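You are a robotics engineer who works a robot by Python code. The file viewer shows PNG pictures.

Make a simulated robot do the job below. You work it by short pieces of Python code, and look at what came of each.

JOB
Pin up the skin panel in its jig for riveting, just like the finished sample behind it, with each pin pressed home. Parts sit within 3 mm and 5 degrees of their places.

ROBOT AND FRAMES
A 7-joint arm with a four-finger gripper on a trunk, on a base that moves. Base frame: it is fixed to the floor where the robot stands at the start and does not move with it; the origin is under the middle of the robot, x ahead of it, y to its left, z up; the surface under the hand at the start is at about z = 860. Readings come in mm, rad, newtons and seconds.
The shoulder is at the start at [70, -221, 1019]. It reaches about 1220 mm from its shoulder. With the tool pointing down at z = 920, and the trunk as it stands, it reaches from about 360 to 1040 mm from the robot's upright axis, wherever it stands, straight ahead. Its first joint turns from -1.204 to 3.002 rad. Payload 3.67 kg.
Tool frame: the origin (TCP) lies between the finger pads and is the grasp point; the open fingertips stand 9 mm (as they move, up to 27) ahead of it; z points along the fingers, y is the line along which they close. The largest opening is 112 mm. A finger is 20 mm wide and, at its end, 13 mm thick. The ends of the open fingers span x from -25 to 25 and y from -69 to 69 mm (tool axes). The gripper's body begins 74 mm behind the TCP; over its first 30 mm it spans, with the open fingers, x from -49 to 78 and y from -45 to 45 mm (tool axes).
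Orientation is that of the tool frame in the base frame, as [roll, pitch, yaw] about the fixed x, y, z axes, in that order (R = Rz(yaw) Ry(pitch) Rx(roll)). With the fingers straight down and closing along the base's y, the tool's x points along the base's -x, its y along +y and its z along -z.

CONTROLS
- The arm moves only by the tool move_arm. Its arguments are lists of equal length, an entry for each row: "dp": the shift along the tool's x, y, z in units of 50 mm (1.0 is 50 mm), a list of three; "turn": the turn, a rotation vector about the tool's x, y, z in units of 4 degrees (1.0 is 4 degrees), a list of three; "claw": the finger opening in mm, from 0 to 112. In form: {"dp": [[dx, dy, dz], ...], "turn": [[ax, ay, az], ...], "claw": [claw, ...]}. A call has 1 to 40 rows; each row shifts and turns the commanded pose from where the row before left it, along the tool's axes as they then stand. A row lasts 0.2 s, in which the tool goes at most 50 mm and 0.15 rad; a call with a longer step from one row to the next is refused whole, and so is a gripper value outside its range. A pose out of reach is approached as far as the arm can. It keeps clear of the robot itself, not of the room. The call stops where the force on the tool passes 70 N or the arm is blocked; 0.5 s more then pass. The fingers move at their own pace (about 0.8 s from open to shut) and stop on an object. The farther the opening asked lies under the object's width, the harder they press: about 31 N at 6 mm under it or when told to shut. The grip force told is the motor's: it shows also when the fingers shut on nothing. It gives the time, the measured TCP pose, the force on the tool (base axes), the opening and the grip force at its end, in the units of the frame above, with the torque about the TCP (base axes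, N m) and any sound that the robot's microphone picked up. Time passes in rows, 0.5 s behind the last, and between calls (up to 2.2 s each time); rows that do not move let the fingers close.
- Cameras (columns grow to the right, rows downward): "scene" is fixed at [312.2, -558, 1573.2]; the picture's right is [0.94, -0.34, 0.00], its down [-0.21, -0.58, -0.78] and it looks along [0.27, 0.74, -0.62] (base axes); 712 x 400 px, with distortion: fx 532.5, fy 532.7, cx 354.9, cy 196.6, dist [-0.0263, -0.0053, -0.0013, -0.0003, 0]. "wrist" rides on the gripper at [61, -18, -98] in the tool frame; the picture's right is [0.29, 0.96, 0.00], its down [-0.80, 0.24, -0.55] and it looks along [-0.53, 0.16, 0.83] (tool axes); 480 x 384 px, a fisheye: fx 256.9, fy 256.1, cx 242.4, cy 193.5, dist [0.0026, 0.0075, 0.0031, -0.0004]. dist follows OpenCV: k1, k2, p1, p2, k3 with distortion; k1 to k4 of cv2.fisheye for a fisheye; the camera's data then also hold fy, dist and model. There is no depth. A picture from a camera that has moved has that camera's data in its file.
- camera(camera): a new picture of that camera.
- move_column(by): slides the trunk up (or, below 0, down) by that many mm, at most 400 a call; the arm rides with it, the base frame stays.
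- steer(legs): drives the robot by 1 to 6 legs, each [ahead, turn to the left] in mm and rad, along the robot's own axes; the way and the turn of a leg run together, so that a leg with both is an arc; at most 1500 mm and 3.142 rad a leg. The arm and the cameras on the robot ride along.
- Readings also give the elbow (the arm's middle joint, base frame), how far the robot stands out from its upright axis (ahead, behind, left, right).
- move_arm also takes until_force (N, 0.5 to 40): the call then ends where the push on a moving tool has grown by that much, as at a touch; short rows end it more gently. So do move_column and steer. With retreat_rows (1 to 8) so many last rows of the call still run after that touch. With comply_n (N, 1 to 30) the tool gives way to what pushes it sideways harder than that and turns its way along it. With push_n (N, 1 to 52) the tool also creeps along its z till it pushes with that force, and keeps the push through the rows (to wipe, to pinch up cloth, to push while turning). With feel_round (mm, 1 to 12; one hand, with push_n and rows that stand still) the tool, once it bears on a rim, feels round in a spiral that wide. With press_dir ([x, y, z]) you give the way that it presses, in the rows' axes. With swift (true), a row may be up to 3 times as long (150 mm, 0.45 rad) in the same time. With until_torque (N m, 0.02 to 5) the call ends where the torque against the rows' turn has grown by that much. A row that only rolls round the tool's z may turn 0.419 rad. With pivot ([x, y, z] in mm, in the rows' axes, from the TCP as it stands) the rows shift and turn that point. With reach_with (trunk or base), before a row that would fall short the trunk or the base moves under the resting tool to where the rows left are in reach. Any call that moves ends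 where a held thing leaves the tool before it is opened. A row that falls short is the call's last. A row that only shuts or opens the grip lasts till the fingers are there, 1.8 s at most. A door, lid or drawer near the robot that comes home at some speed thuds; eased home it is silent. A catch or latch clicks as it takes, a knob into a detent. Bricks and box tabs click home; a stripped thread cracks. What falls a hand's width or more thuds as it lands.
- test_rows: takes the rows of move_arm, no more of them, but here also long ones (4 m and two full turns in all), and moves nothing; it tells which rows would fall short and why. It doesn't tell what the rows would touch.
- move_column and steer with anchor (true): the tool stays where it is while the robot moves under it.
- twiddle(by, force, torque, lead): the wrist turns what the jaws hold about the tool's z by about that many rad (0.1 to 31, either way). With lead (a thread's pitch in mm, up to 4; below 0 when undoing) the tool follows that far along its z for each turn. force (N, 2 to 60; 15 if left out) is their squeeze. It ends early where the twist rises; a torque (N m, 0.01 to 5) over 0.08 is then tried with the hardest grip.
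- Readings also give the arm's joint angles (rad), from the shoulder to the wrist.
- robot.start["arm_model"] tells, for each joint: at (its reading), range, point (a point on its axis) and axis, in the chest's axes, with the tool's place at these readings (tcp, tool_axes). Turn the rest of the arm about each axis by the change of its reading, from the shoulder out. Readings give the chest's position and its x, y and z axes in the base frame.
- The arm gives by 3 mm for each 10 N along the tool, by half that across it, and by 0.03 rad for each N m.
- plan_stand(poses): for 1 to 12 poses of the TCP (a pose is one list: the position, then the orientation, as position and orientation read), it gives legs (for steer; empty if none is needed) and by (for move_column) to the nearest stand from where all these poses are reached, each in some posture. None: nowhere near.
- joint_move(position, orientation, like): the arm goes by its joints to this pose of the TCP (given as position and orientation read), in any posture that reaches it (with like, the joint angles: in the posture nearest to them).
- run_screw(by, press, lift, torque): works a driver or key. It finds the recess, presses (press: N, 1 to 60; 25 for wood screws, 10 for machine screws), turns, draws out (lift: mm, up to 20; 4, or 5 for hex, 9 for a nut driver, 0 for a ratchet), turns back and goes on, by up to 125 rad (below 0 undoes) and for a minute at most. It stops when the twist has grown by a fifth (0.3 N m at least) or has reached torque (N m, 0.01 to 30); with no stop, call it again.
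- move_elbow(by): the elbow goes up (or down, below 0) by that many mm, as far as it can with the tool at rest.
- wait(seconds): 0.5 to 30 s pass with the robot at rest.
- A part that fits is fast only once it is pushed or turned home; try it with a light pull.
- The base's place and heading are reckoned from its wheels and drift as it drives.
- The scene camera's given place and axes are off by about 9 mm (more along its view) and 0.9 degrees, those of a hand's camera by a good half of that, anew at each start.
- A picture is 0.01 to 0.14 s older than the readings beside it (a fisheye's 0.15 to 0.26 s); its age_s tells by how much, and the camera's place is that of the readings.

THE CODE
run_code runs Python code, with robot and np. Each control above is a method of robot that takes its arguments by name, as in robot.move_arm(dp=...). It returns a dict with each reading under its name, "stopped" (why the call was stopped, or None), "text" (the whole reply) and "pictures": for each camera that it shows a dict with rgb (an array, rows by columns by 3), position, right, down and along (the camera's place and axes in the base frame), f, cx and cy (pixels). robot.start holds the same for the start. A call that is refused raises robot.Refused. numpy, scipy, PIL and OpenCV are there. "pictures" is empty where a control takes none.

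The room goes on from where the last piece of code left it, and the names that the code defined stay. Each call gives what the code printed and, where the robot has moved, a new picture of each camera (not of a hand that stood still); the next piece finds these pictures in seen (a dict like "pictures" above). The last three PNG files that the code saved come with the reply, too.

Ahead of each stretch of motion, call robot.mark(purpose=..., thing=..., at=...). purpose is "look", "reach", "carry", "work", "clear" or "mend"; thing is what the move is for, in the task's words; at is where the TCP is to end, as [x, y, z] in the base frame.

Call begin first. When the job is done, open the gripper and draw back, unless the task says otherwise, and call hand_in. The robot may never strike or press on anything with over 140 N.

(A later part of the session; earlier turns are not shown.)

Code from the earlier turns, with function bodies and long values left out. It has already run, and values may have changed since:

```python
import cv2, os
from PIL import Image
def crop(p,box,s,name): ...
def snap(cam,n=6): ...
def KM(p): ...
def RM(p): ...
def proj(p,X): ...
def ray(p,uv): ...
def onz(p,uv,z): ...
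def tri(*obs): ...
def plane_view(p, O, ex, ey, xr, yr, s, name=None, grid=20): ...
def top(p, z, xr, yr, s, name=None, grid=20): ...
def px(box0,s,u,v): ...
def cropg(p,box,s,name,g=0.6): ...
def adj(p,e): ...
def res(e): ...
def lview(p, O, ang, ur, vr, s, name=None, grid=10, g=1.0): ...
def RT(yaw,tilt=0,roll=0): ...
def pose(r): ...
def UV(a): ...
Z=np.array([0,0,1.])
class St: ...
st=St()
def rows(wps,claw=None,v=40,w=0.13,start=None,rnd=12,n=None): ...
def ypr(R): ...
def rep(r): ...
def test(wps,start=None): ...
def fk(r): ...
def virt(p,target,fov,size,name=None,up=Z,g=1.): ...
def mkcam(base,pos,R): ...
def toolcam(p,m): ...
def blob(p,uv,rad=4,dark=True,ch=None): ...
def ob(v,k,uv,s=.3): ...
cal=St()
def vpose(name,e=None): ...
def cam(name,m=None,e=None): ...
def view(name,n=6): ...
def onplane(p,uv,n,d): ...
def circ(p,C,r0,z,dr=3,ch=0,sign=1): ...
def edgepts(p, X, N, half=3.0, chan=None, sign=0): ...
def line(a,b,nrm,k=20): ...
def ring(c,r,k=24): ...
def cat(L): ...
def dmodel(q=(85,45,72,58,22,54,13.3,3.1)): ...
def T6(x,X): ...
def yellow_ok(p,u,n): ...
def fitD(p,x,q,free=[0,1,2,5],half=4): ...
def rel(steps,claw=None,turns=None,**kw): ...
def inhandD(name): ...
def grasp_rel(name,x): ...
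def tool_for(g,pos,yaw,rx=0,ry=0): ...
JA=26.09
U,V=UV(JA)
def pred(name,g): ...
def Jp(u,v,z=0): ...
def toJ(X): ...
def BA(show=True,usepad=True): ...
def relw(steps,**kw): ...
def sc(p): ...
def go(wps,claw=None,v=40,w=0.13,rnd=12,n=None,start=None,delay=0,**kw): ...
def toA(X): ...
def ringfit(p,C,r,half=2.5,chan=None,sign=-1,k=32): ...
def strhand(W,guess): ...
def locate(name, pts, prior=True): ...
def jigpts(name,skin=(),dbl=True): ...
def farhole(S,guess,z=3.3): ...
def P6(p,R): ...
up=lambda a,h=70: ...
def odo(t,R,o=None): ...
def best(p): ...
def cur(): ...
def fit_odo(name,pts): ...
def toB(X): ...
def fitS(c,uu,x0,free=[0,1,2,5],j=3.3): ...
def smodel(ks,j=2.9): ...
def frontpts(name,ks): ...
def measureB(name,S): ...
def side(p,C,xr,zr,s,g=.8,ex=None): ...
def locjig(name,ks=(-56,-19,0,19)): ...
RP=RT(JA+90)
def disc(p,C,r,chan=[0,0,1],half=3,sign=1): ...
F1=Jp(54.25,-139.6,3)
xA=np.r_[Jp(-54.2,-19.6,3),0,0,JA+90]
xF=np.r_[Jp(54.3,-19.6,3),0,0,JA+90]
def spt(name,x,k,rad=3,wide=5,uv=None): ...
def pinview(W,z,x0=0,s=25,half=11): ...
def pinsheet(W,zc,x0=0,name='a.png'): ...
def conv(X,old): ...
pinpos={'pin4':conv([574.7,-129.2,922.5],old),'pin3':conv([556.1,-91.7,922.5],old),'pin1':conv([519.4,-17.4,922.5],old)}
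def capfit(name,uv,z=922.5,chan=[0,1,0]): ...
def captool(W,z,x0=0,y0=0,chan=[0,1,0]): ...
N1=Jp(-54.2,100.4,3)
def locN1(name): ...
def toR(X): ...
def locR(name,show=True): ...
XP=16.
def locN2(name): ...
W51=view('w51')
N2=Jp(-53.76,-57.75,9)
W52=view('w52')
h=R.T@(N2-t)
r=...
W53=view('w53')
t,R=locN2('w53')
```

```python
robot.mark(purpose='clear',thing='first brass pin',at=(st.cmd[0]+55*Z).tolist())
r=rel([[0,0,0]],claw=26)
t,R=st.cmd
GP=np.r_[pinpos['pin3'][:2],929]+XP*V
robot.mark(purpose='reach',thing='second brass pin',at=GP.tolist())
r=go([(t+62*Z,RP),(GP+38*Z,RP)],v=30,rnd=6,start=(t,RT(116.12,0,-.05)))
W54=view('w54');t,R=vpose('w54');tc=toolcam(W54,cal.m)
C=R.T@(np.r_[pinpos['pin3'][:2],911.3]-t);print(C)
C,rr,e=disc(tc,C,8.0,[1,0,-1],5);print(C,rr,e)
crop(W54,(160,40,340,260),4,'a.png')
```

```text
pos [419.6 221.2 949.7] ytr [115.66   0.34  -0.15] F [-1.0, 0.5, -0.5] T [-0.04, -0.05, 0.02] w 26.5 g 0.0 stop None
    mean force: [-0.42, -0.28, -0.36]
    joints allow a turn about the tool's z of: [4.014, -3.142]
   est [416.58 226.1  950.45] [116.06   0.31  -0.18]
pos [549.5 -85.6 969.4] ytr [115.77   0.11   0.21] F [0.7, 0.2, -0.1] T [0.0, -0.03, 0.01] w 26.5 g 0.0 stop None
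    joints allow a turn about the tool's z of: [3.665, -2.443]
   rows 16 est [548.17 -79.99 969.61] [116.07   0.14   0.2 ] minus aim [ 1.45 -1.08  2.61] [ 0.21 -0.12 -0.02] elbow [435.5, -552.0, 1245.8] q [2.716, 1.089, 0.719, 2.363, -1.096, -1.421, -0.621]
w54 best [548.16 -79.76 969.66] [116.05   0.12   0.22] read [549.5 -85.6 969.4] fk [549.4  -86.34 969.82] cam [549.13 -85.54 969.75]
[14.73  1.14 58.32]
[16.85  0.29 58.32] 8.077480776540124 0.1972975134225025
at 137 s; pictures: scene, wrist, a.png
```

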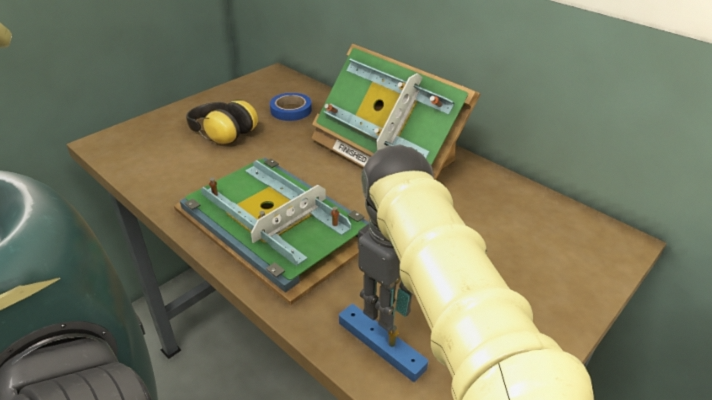

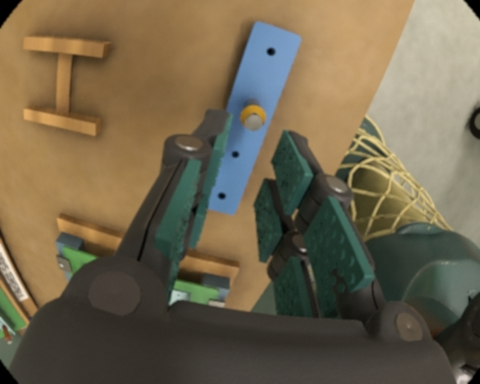

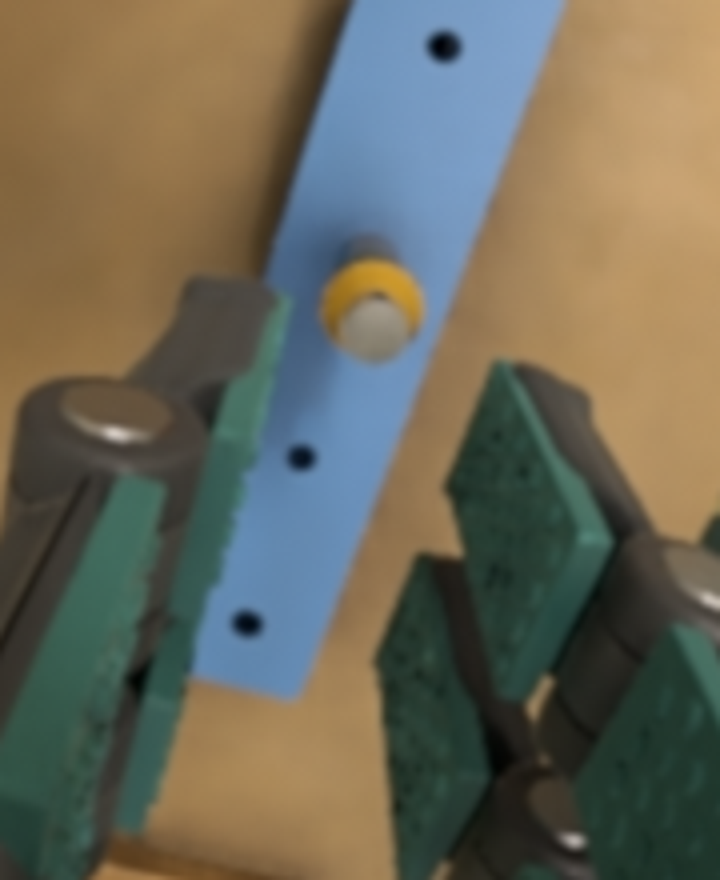

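```python
d=np.array([C[0]-XP,C[1]+.1,t[2]-929.3])
r=rel([d*[.5,.5,.15],d*[.5,.5,.35],d*[0,0,.33],d*[0,0,.14],d*[0,0,.03]])
W55=view('w55');t,R=vpose('w55')
C,rr,e=disc(toolcam(W55,cal.m),[XP,0,t[2]-911.3],8.0,[1,0,-1],5);print(C,rr,e)
Image.fromarray(pinsheet(W55,t[2]-922.5,XP)).save('a.png')
```

```text
pos [546.5 -85.5 929.2] ytr [115.77   0.     0.15] F [-0.3, 0.3, 0.7] T [-0.02, -0.02, -0.02] w 26.5 g 0.1 stop None
    joints allow a turn about the tool's z of: [3.84, -2.443]
   est [545.55 -79.74 929.87] [116.08  -0.     0.16]
w55 best [545.67 -79.65 930.09] [116.08  -0.01   0.15] read [546.5 -85.5 929.2] fk [547.17 -85.91 930.55] cam [546.9  -85.7  930.54]
[16.1  -0.79 18.79] 8.241769265865582 0.40382769765519944
at 139 s; pictures: scene, wrist, a.png
```

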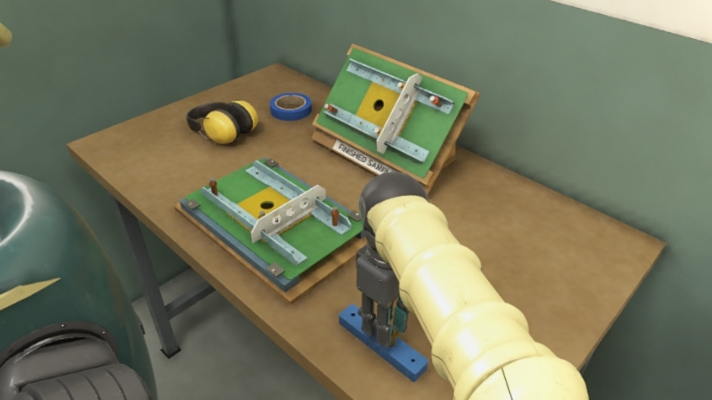

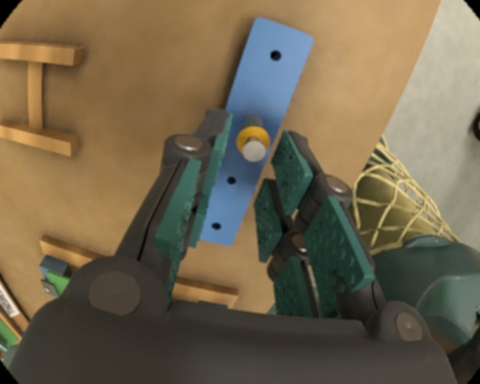

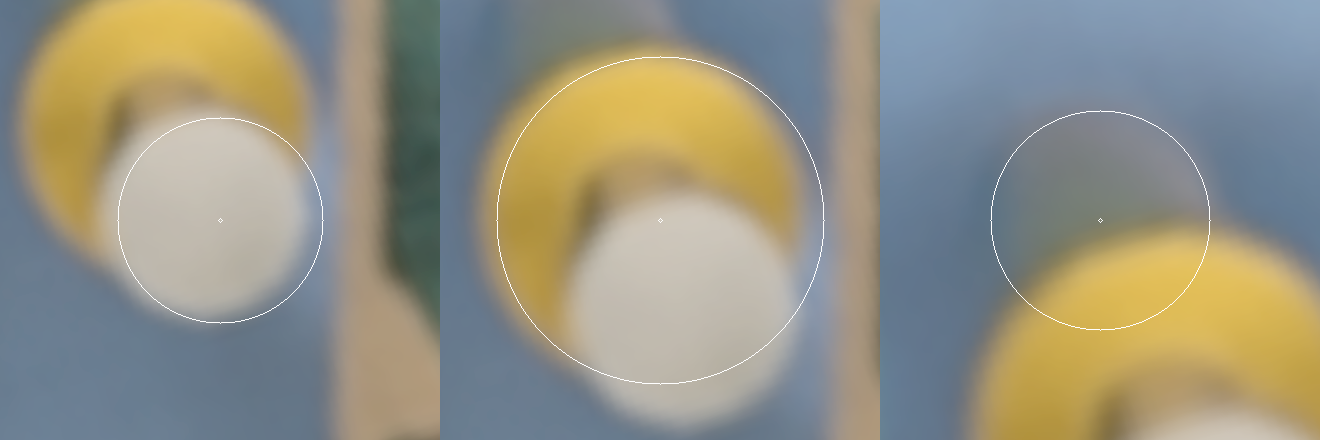

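```python
r=rel([[0,-.4,0],[0,0,0]],claw=[26,0])
t,R=st.cmd
F2=Jp(54.2,-57.65,9);PN=F2+15.8*V
robot.mark(purpose='carry',thing='second brass pin',at=(PN+47*Z).tolist())
if 12<r['width']<18:
    r=go([(t+98*Z,RP),(PN+123*Z,RP),(PN+76*Z,RP)],v=30,rnd=8,start=(t,RT(116.08,0,.1)))
W56=view('w56');crop(W56,(0,0,480,384),3,'a.png')
print(disc(toolcam(W56,cal.m),[16,-.5,7.3],5.15,[0,0,1],3))
Image.fromarray(np.vstack([pinsheet(W51,6.9,14.8),pinsheet(W56,7.3,16)])).save('c.png')
```

```text
pos [548.8 -85.1 929.1] ytr [115.77   0.     0.15] F [0.0, -0.6, 0.3] T [-0.04, -0.02, 0.04] w 16.1 g 30.6 stop None
    joints allow a turn about the tool's z of: [3.84, -2.443]
   est [547.44 -79.54 929.37] [116.13  -0.03   0.12]
pos [518.  268.2 980.6] ytr [115.77   0.     0.15] F [0.1, 0.2, 0.4] T [-0.03, 0.01, 0.01] w 16.1 g 30.5 stop None
    joints allow a turn about the tool's z of: [3.665, -2.793]
   rows 19 est [514.09 273.7  979.96] [116.16  -0.06   0.11] minus aim [-0.53 -0.67  0.61] [-0.   -0.13  0.07] elbow [528.0, -181.6, 1371.7] q [2.393, 0.333, 1.042, 1.981, -0.887, -1.159, -0.363]
w56 best [514.65 273.92 979.97] [116.13  -0.05   0.14] read [518.  268.2 980.6] fk [517.15 267.65 979.31] cam [518.96 268.29 980.01]
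(array([15.78, -0.49,  7.3 ]), np.float64(5.216368590211879), np.float64(0.30430256328503774))
at 144 s; pictures: scene, wrist, a.png, c.png
```

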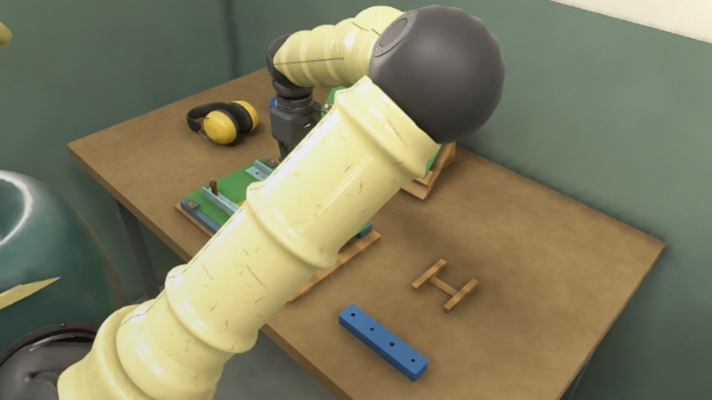

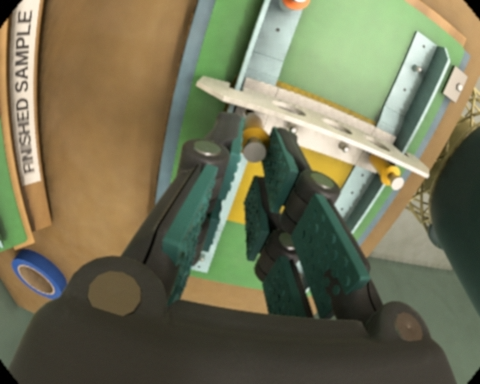

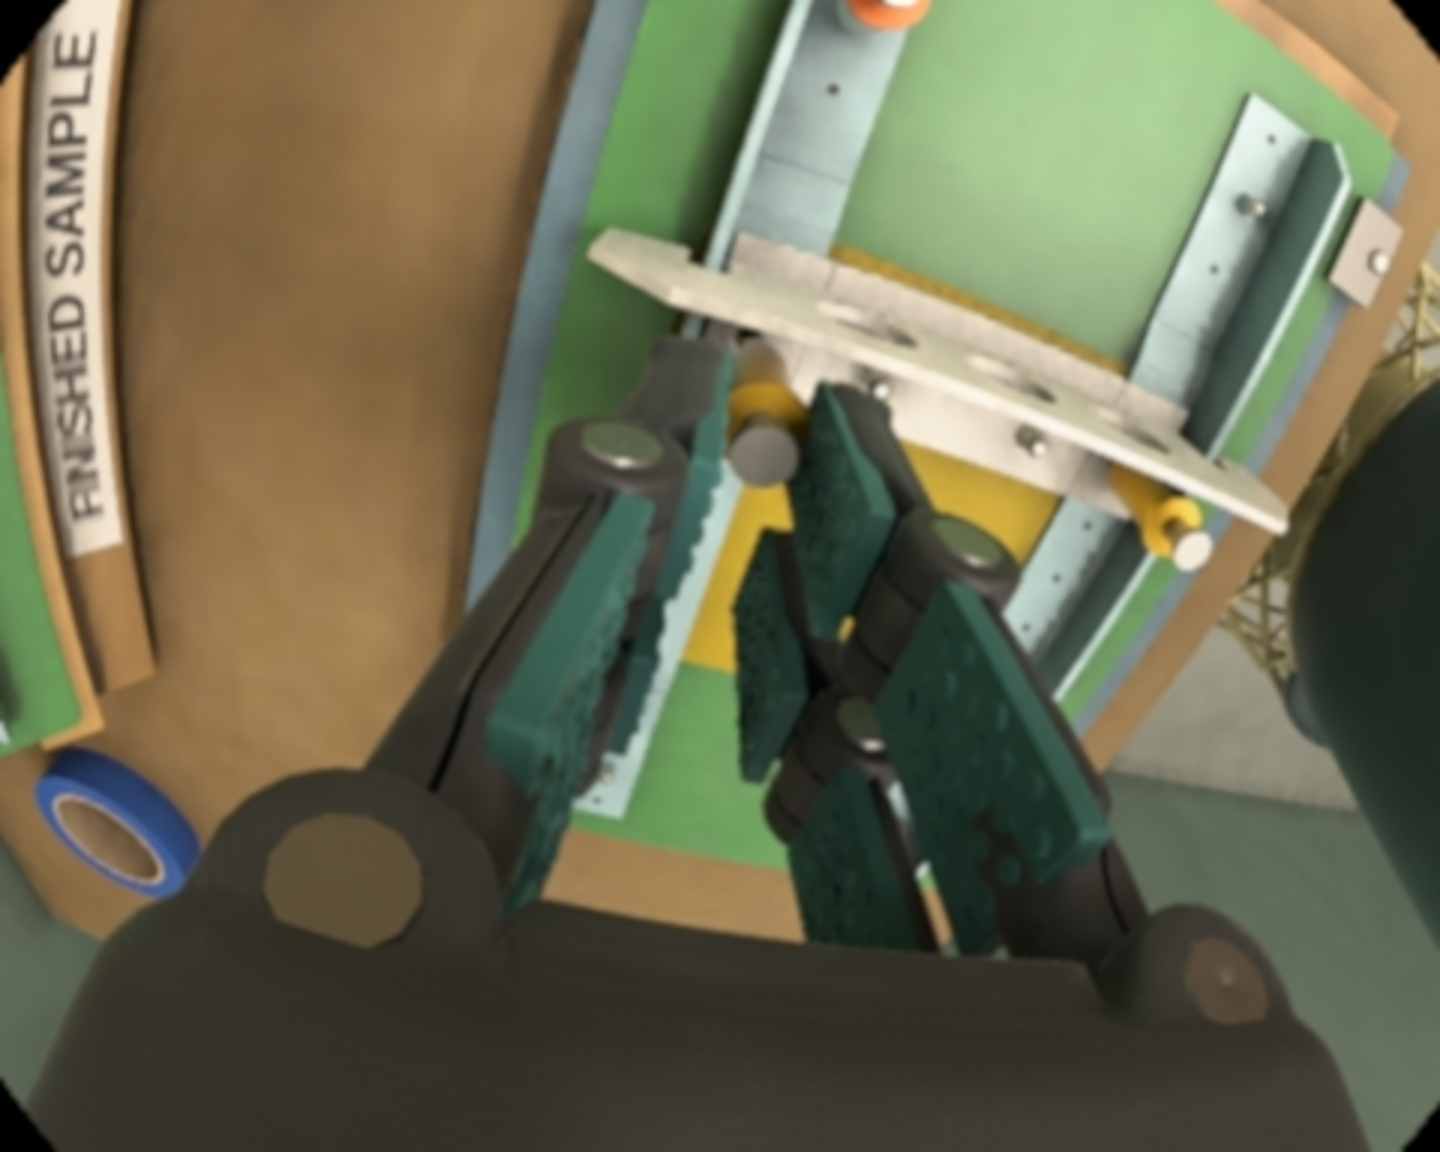

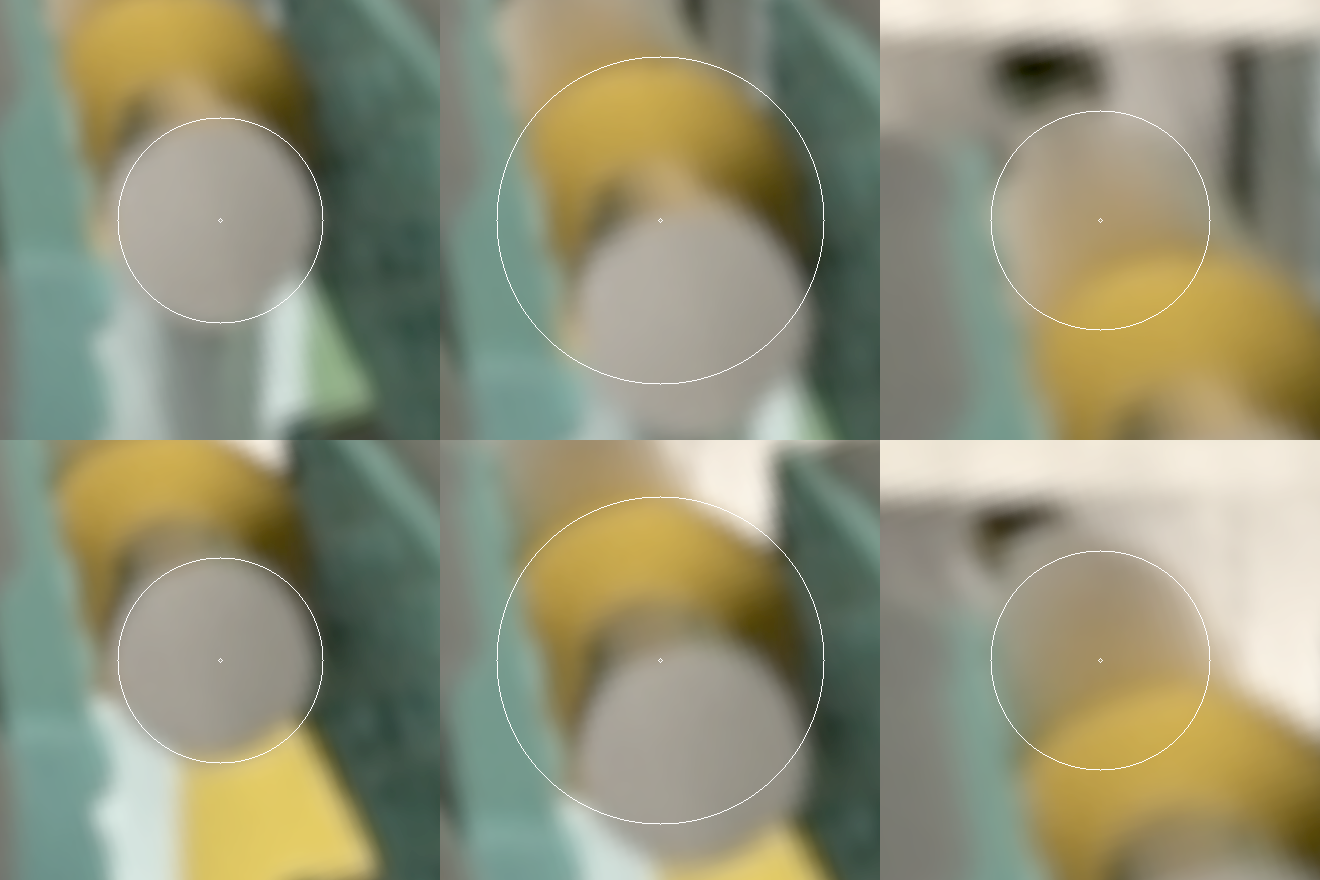

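```python
def locF2(name):
    pts=[spt(name,xF,-100)]+[spt(name,xA,k,wide=4) for k in(-139.8,-100,-19,0)]
    t,R=locate(name,pts);print(toJ(t),ypr(R),'hole in tool',R.T@(F2-t));return t,R
t,R=locF2('w56');h=R.T@(F2-t);tip=np.array([17.7,-.3])
e=h[:2]-tip;print(e)
r=rel([[e[0]*.9,e[1]*.9,2],[0,0,3.5],[0,0,3],[0,0,0]])
W57=view('w57');t,R=locF2('w57');h=R.T@(F2-t);e=h[:2]-tip;print(e)
cropg(W57,(225,95,285,170),13,'a.png',1.)
```

```text
w56 corr [ 0.49 -2.09  1.87] [-0.    0.01  0.05] res [0.24 0.23 0.28 0.29 0.27]
[ 53.55 -44.36  87.5 ] [116.19  -0.04   0.12] hole in tool [13.23 -0.46 78.51]
[-4.47 -0.16]
pos [518.7 272.3 970.7] ytr [115.77   0.     0.15] F [-0.4, -0.7, -1.4] T [0.0, 0.01, -0.01] w 16.1 g 30.8 stop None
    joints allow a turn about the tool's z of: [3.665, -2.793]
   est [514.5  278.06 970.56] [116.12   0.02   0.07]
w57 best [514.42 278.18 971.03] [116.09   0.01   0.09] read [518.7 272.3 970.7] fk [517.31 272.26 970.41] cam [517.47 272.38 971.99]
w57 corr [-0.03 -1.11  1.73] [0.   0.02 0.06] res [0.21 0.23 0.22 0.28 0.47]
[ 55.17 -39.32  78.41] [116.14   0.03   0.07] hole in tool [18.36  1.07 69.4 ]
[0.66 1.37]
at 145 s; pictures: scene, wrist, a.png
```

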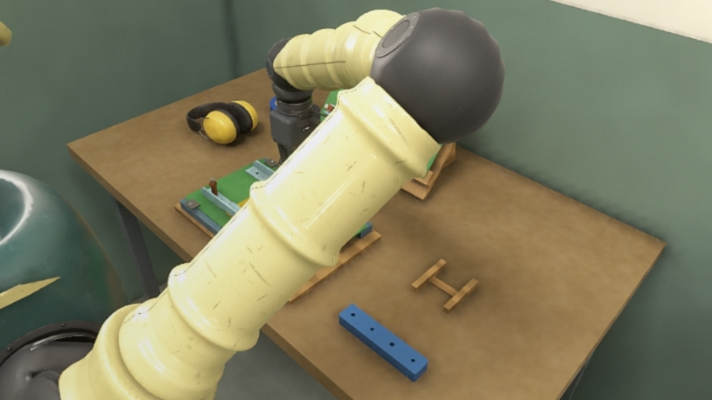

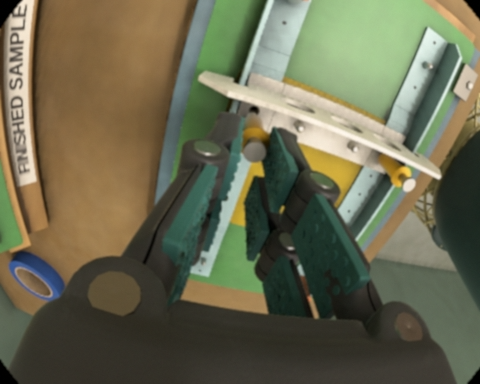

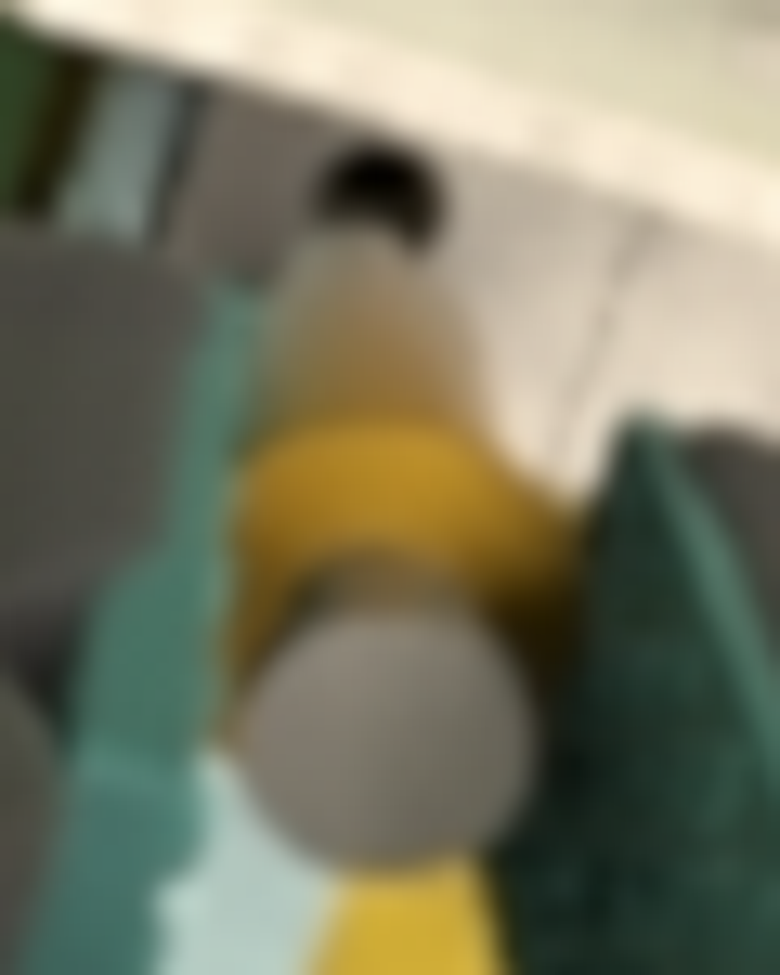

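```python
r=rel([[.7,1.15,.8]]+[[0,0,1.6]]*4+[[.15,0,1.6]]*5+[[0,0,1.6]]*3,until_force=6)
W58=view('w58');t,R=locF2('w58')
print(disc(toolcam(W58,cal.m),[16,-.5,7.3],5.15,[0,0,1],3))
Image.fromarray(np.vstack([pinsheet(W,7.3,16) for W in(W57,W58)])).save('c.png')
```

```text
pos [516.6 270.3 958.6] ytr [115.77   0.     0.15] F [-0.5, -0.3, 1.5] T [0.01, 0.0, 0.0] w 16.1 g 30.3 stop stopped in row 11: the force on the tool changed by as much as was asked; the commanded pose now lies on the row's line, as far along as the tool got
    joints allow a turn about the tool's z of: [3.491, -2.793]
    stopped in row 11: the force on the tool changed by as much as was asked; the commanded pose now lies on the row's line, as far along as the tool got
   est [512.72 276.35 958.31] [116.14   0.01   0.15]
w58 best [512.77 276.21 958.46] [116.1   -0.     0.15] read [516.6 270.3 958.6] fk [515.84 270.86 958.03] cam [516.07 269.9  958.75]
w58 corr [ 0.75  0.13 -0.31] [0.02 0.01 0.07] res [0.21 0.27 0.2  0.15 0.32]
[ 54.07 -39.59  63.8 ] [116.16   0.02   0.16] hole in tool [18.08  0.04 54.79]
(array([14.5 , -0.88,  7.3 ]), np.float64(5.650696761214844), np.float64(0.5218770122322978))
at 147 s; pictures: scene, wrist, c.png
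```

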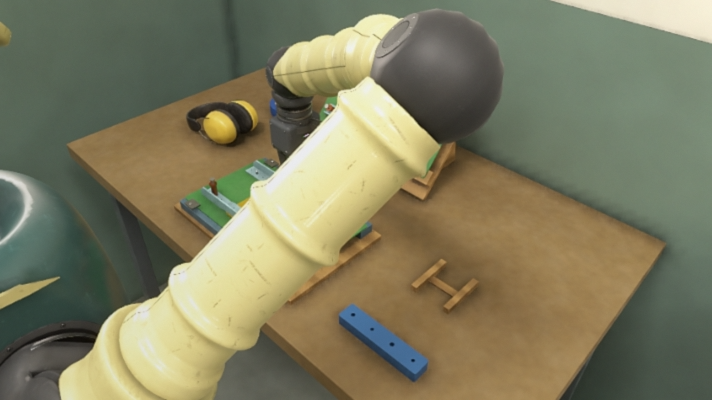

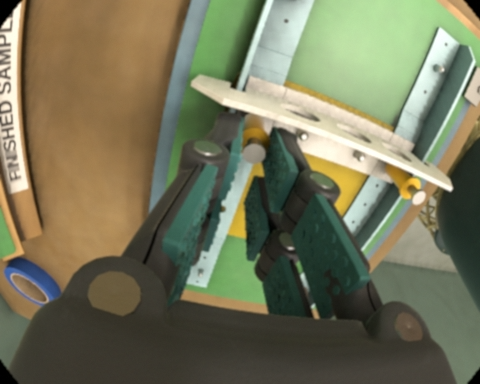

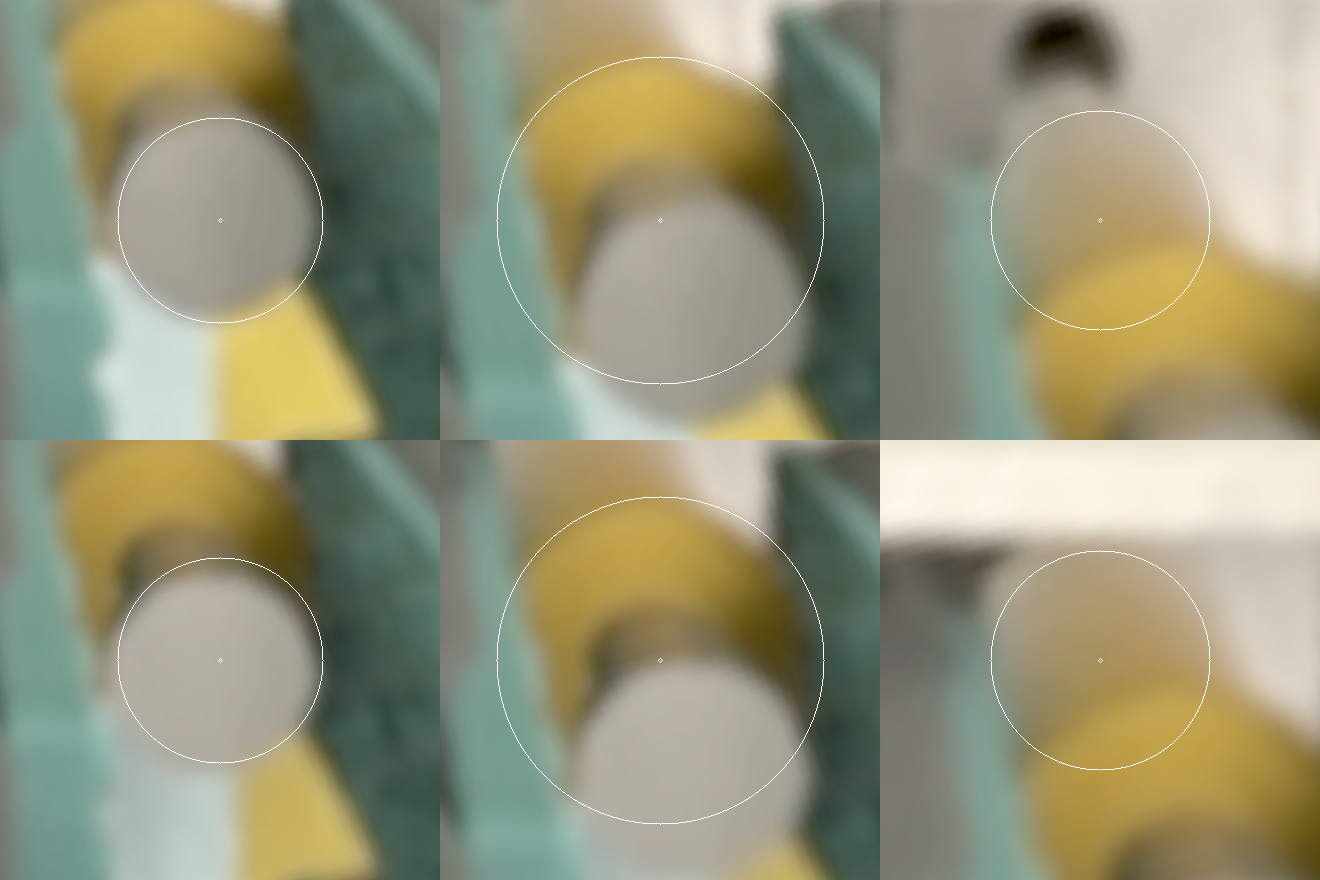

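```python
robot.mark(purpose='work',thing='second brass pin',at=(st.cmd[0]-7*Z).tolist())
r=rel([[1.0,.15,0],[.9,.15,.3]]+[[0,0,1.5]]*9,until_force=22);print(toJ(st.cmd[0]))
if 'snap' in r['text']:
    r=relw([3*Z,3*Z,2.5*Z,0*Z,0*Z]);print(toJ(st.cmd[0]))
W59=view('w59');t,R=locF2('w59')
Image.fromarray(np.vstack([pinsheet(W,7.3,16) for W in(W58,W59)])).save('c.png')
```

```text
pos [517.3 268.7 950.5] ytr [115.77  -0.34   0.32] F [1.1, 0.9, 14.7] T [-0.2, -0.13, 0.04] w 15.6 g 30.7 stop None
    joints allow a turn about the tool's z of: [3.491, -2.793]
    heard: snap
   est [513.64 274.57 950.68] [116.09  -0.32   0.31]
[ 53.39 -41.24  56.33]
pos [517.8 268.4 950.8] ytr [115.71   0.29   0.03] F [0.1, -0.5, -9.9] T [0.13, 0.11, 0.03] w 15.6 g 31.0 stop None
    mean force: [-0.93, 0.16, -9.5]
    joints allow a turn about the tool's z of: [3.491, -2.793]
   est [513.56 274.24 951.01] [116.06   0.26  -0.01]
[ 53.18 -41.5   56.66]
w59 best [514.19 274.38 951.24] [116.06   0.26  -0.02] read [517.8 268.4 950.8] fk [516.29 268.54 951.23] cam [518.64 268.59 951.69]
w59 corr [ 0.48 -0.69 -1.03] [0.01 0.   0.06] res [0.23 0.23 0.22 0.1  0.32]
[ 53.93 -42.49  55.86] [116.12   0.28  -0.02] hole in tool [15.39 -0.27 46.79]
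at 151 s; pictures: scene, wrist, c.png
```

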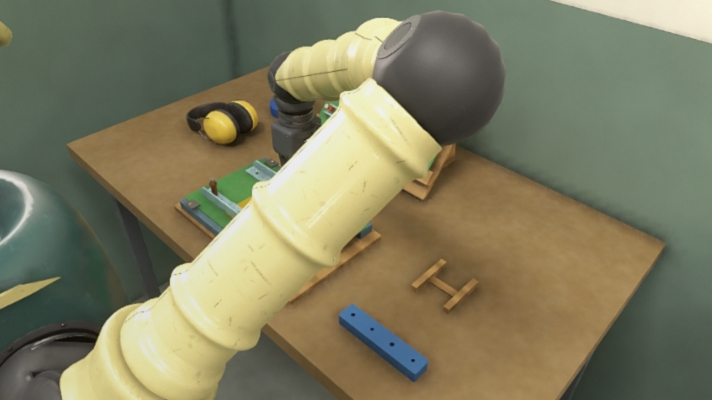

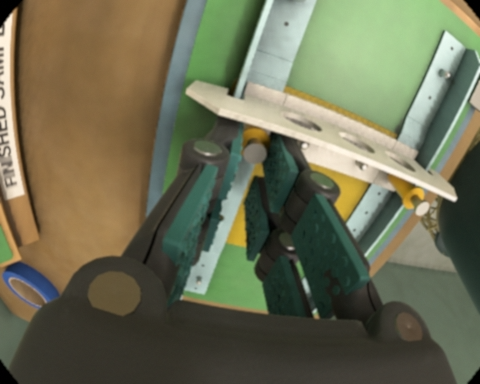

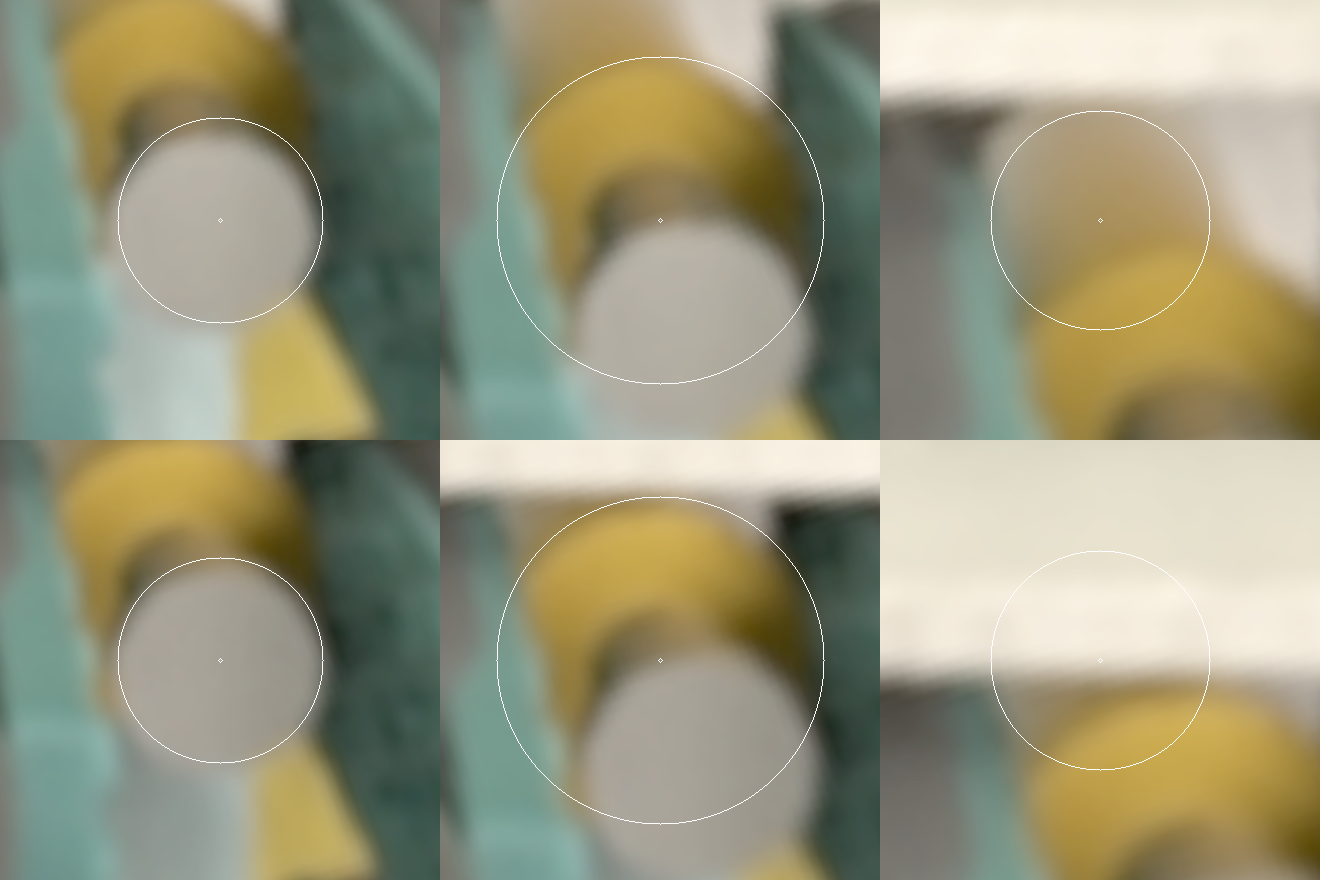

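```python
E=np.array([655,0,1120.])
robot.mark(purpose='clear',thing='pinned skin panel',at=E.tolist())
r=rel([[0,0,0]],claw=28)
t,R=st.cmd
r=go([(t+80*Z,RP),(E,RP)],v=35,rnd=10,claw=112,delay=5)
W60=view('w60');S60=snap('scene',10);crop(S60,(160,30,490,310),4,'a.png')
lview(cam('w60'),Jp(0,0,4),JA,(-130,130),(-200,190),3,'b.png',20);
```

```text
pos [516.8 268.  951.1] ytr [115.71   0.17   0.15] F [0.4, -1.0, 0.7] T [0.01, 0.02, 0.02] w 28.3 g 0.2 stop None
    mean force: [-0.19, -0.1, -0.75]
    joints allow a turn about the tool's z of: [3.491, -2.793]
   est [512.94 274.08 950.83] [116.06   0.18   0.05]
pos [ 658.4   -5.9 1124.9] ytr [115.71  -0.06   0.03] F [-0.3, 0.5, 0.0] T [0.0, -0.01, 0.0] w 111.6 g 0.0 stop None
    joints allow a turn about the tool's z of: [4.189, -2.269]
   rows 14 est [ 655.95    1.41 1124.65] [116.08  -0.04   0.05] minus aim [0.95 1.41 4.65] [-0.01 -0.06 -0.01] elbow [477.7, -450.0, 1320.8] q [2.595, 0.848, 0.948, 1.925, -0.922, -1.578, -0.777]
w60 best [ 656.04    1.04 1124.77] [116.06  -0.06   0.06] read [ 658.4   -5.9 1124.9] fk [ 657.08   -4.59 1124.4 ] cam [ 657.71   -6.64 1125.01]
at 155 s; pictures: scene, wrist, a.png, b.png
```

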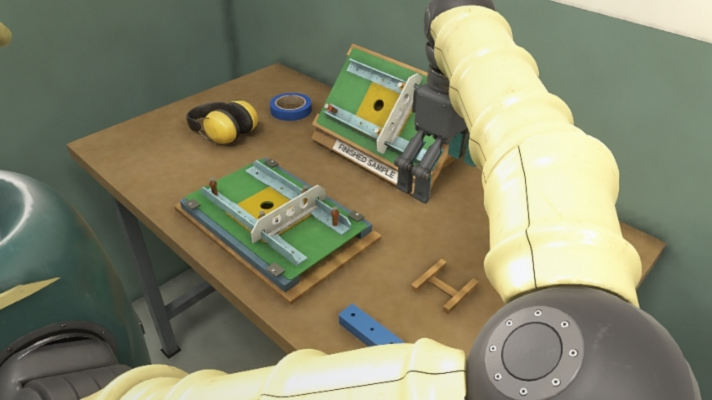

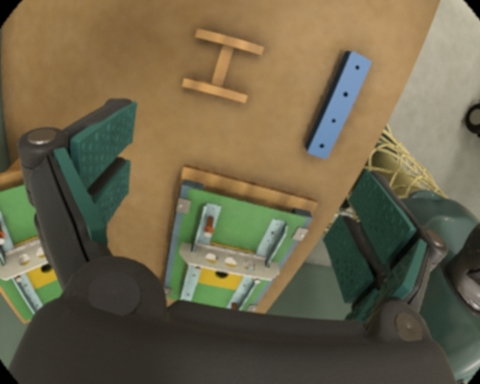

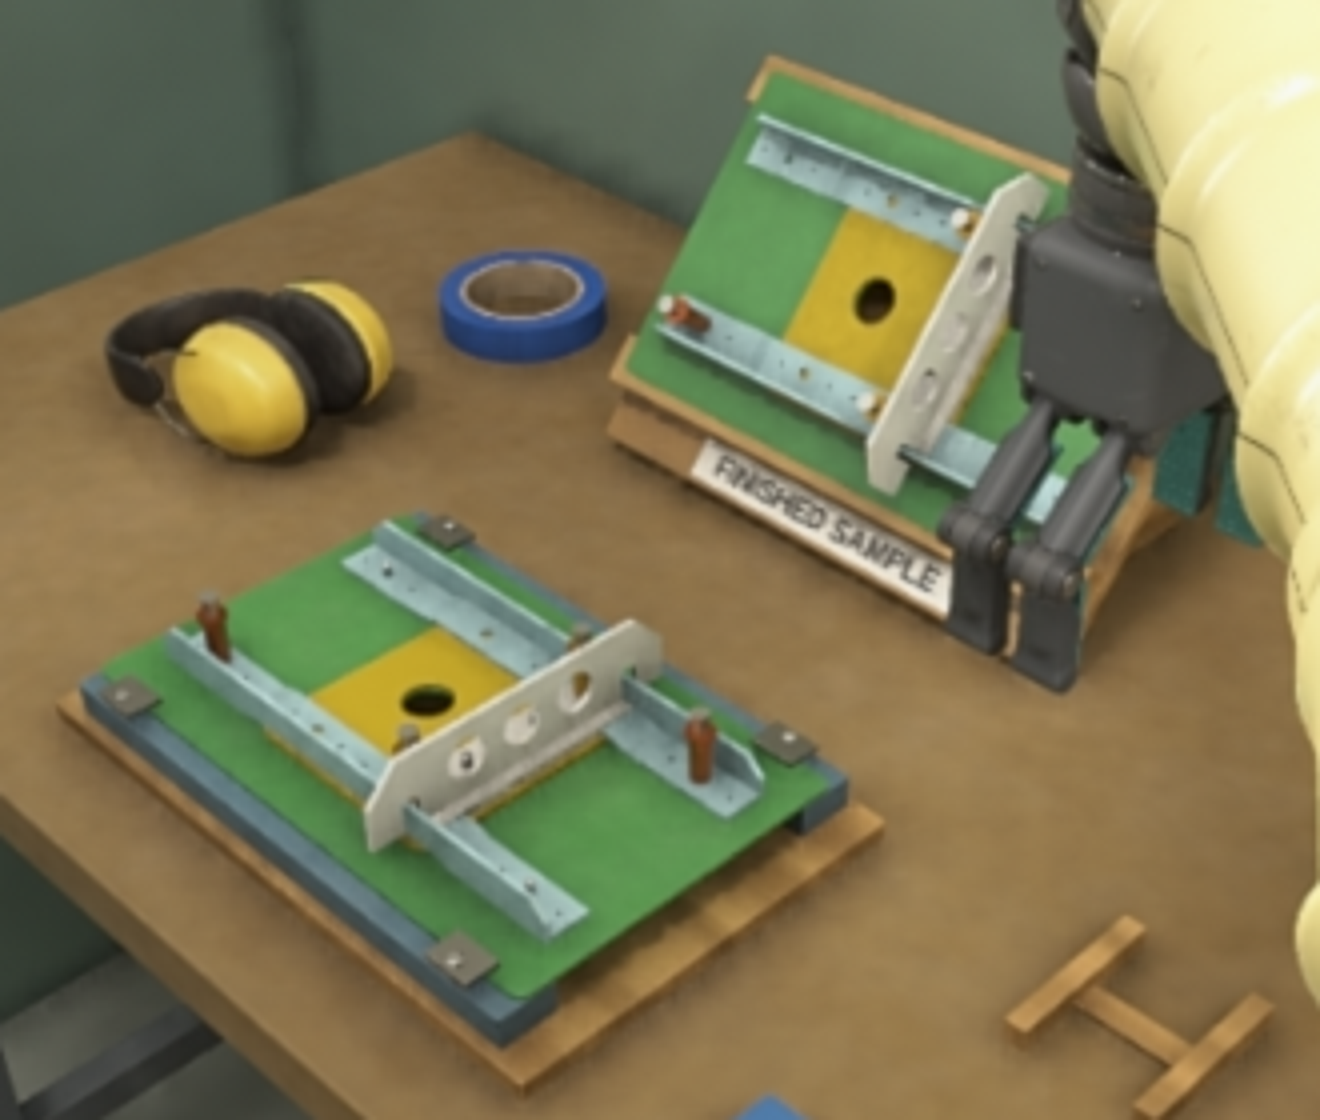

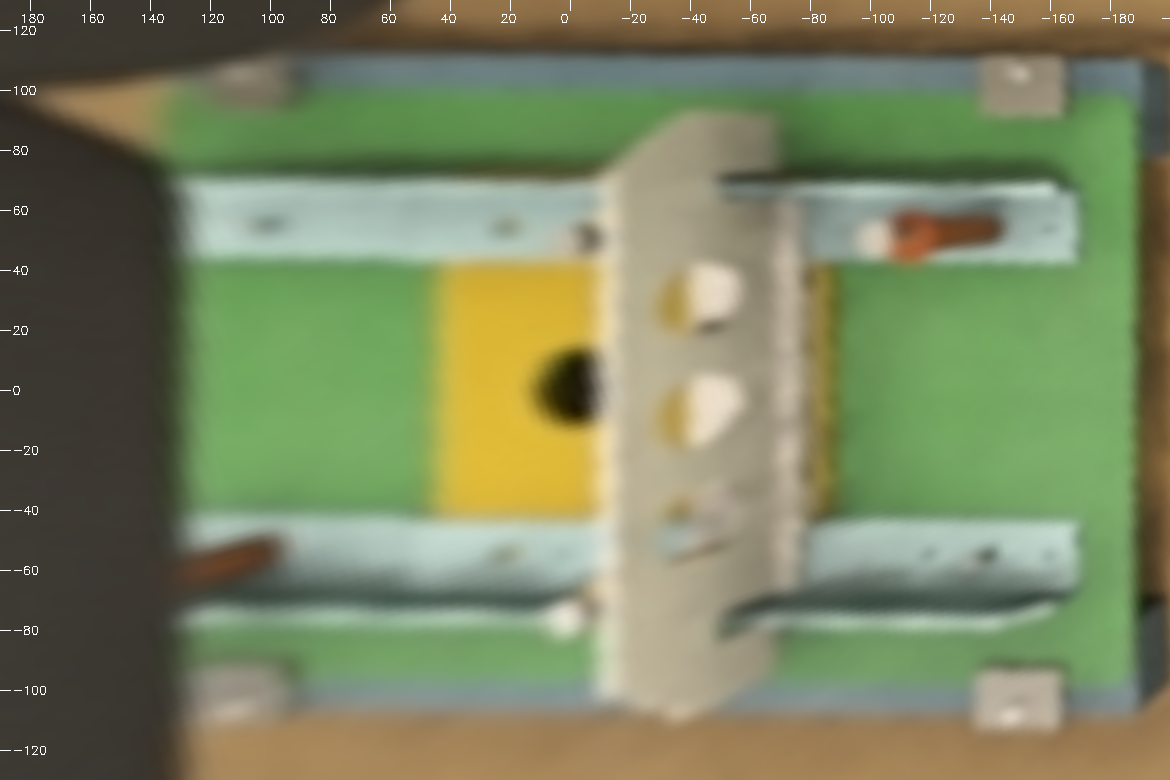

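```python
S61=snap('scene',10);cs=cam('S');L=[]
for X in(N1,N2,F2,F1):
    im=virt(sc(S61),X+40.5*Z,(40,50),320,g=.8).copy();cv2.drawMarker(im,(160,200),(255,0,255),cv2.MARKER_CROSS,14,1);L.append(im)
Image.fromarray(np.hstack(L)).save('a.png')
```

```text
at 155 s; pictures: a.png
```

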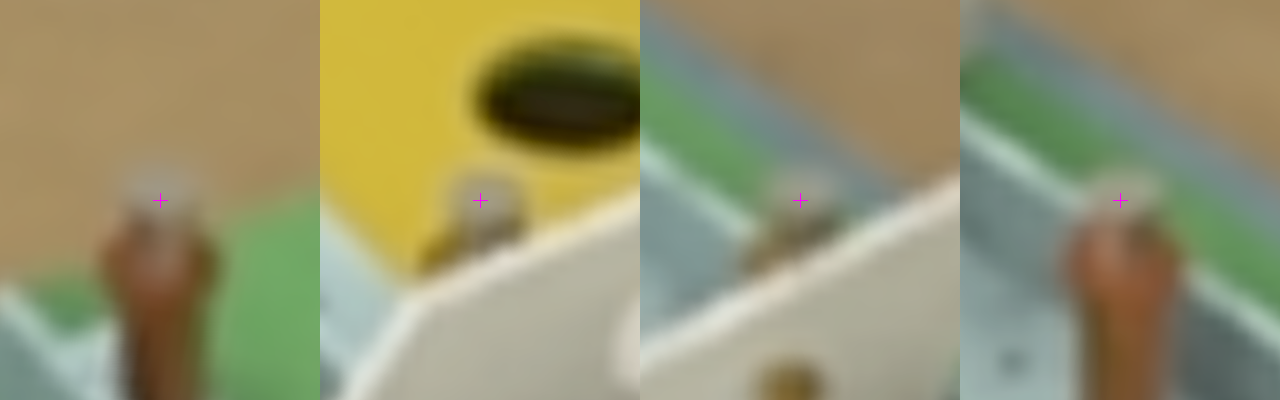

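Request:
hand_in()

```text
Handed in.
```

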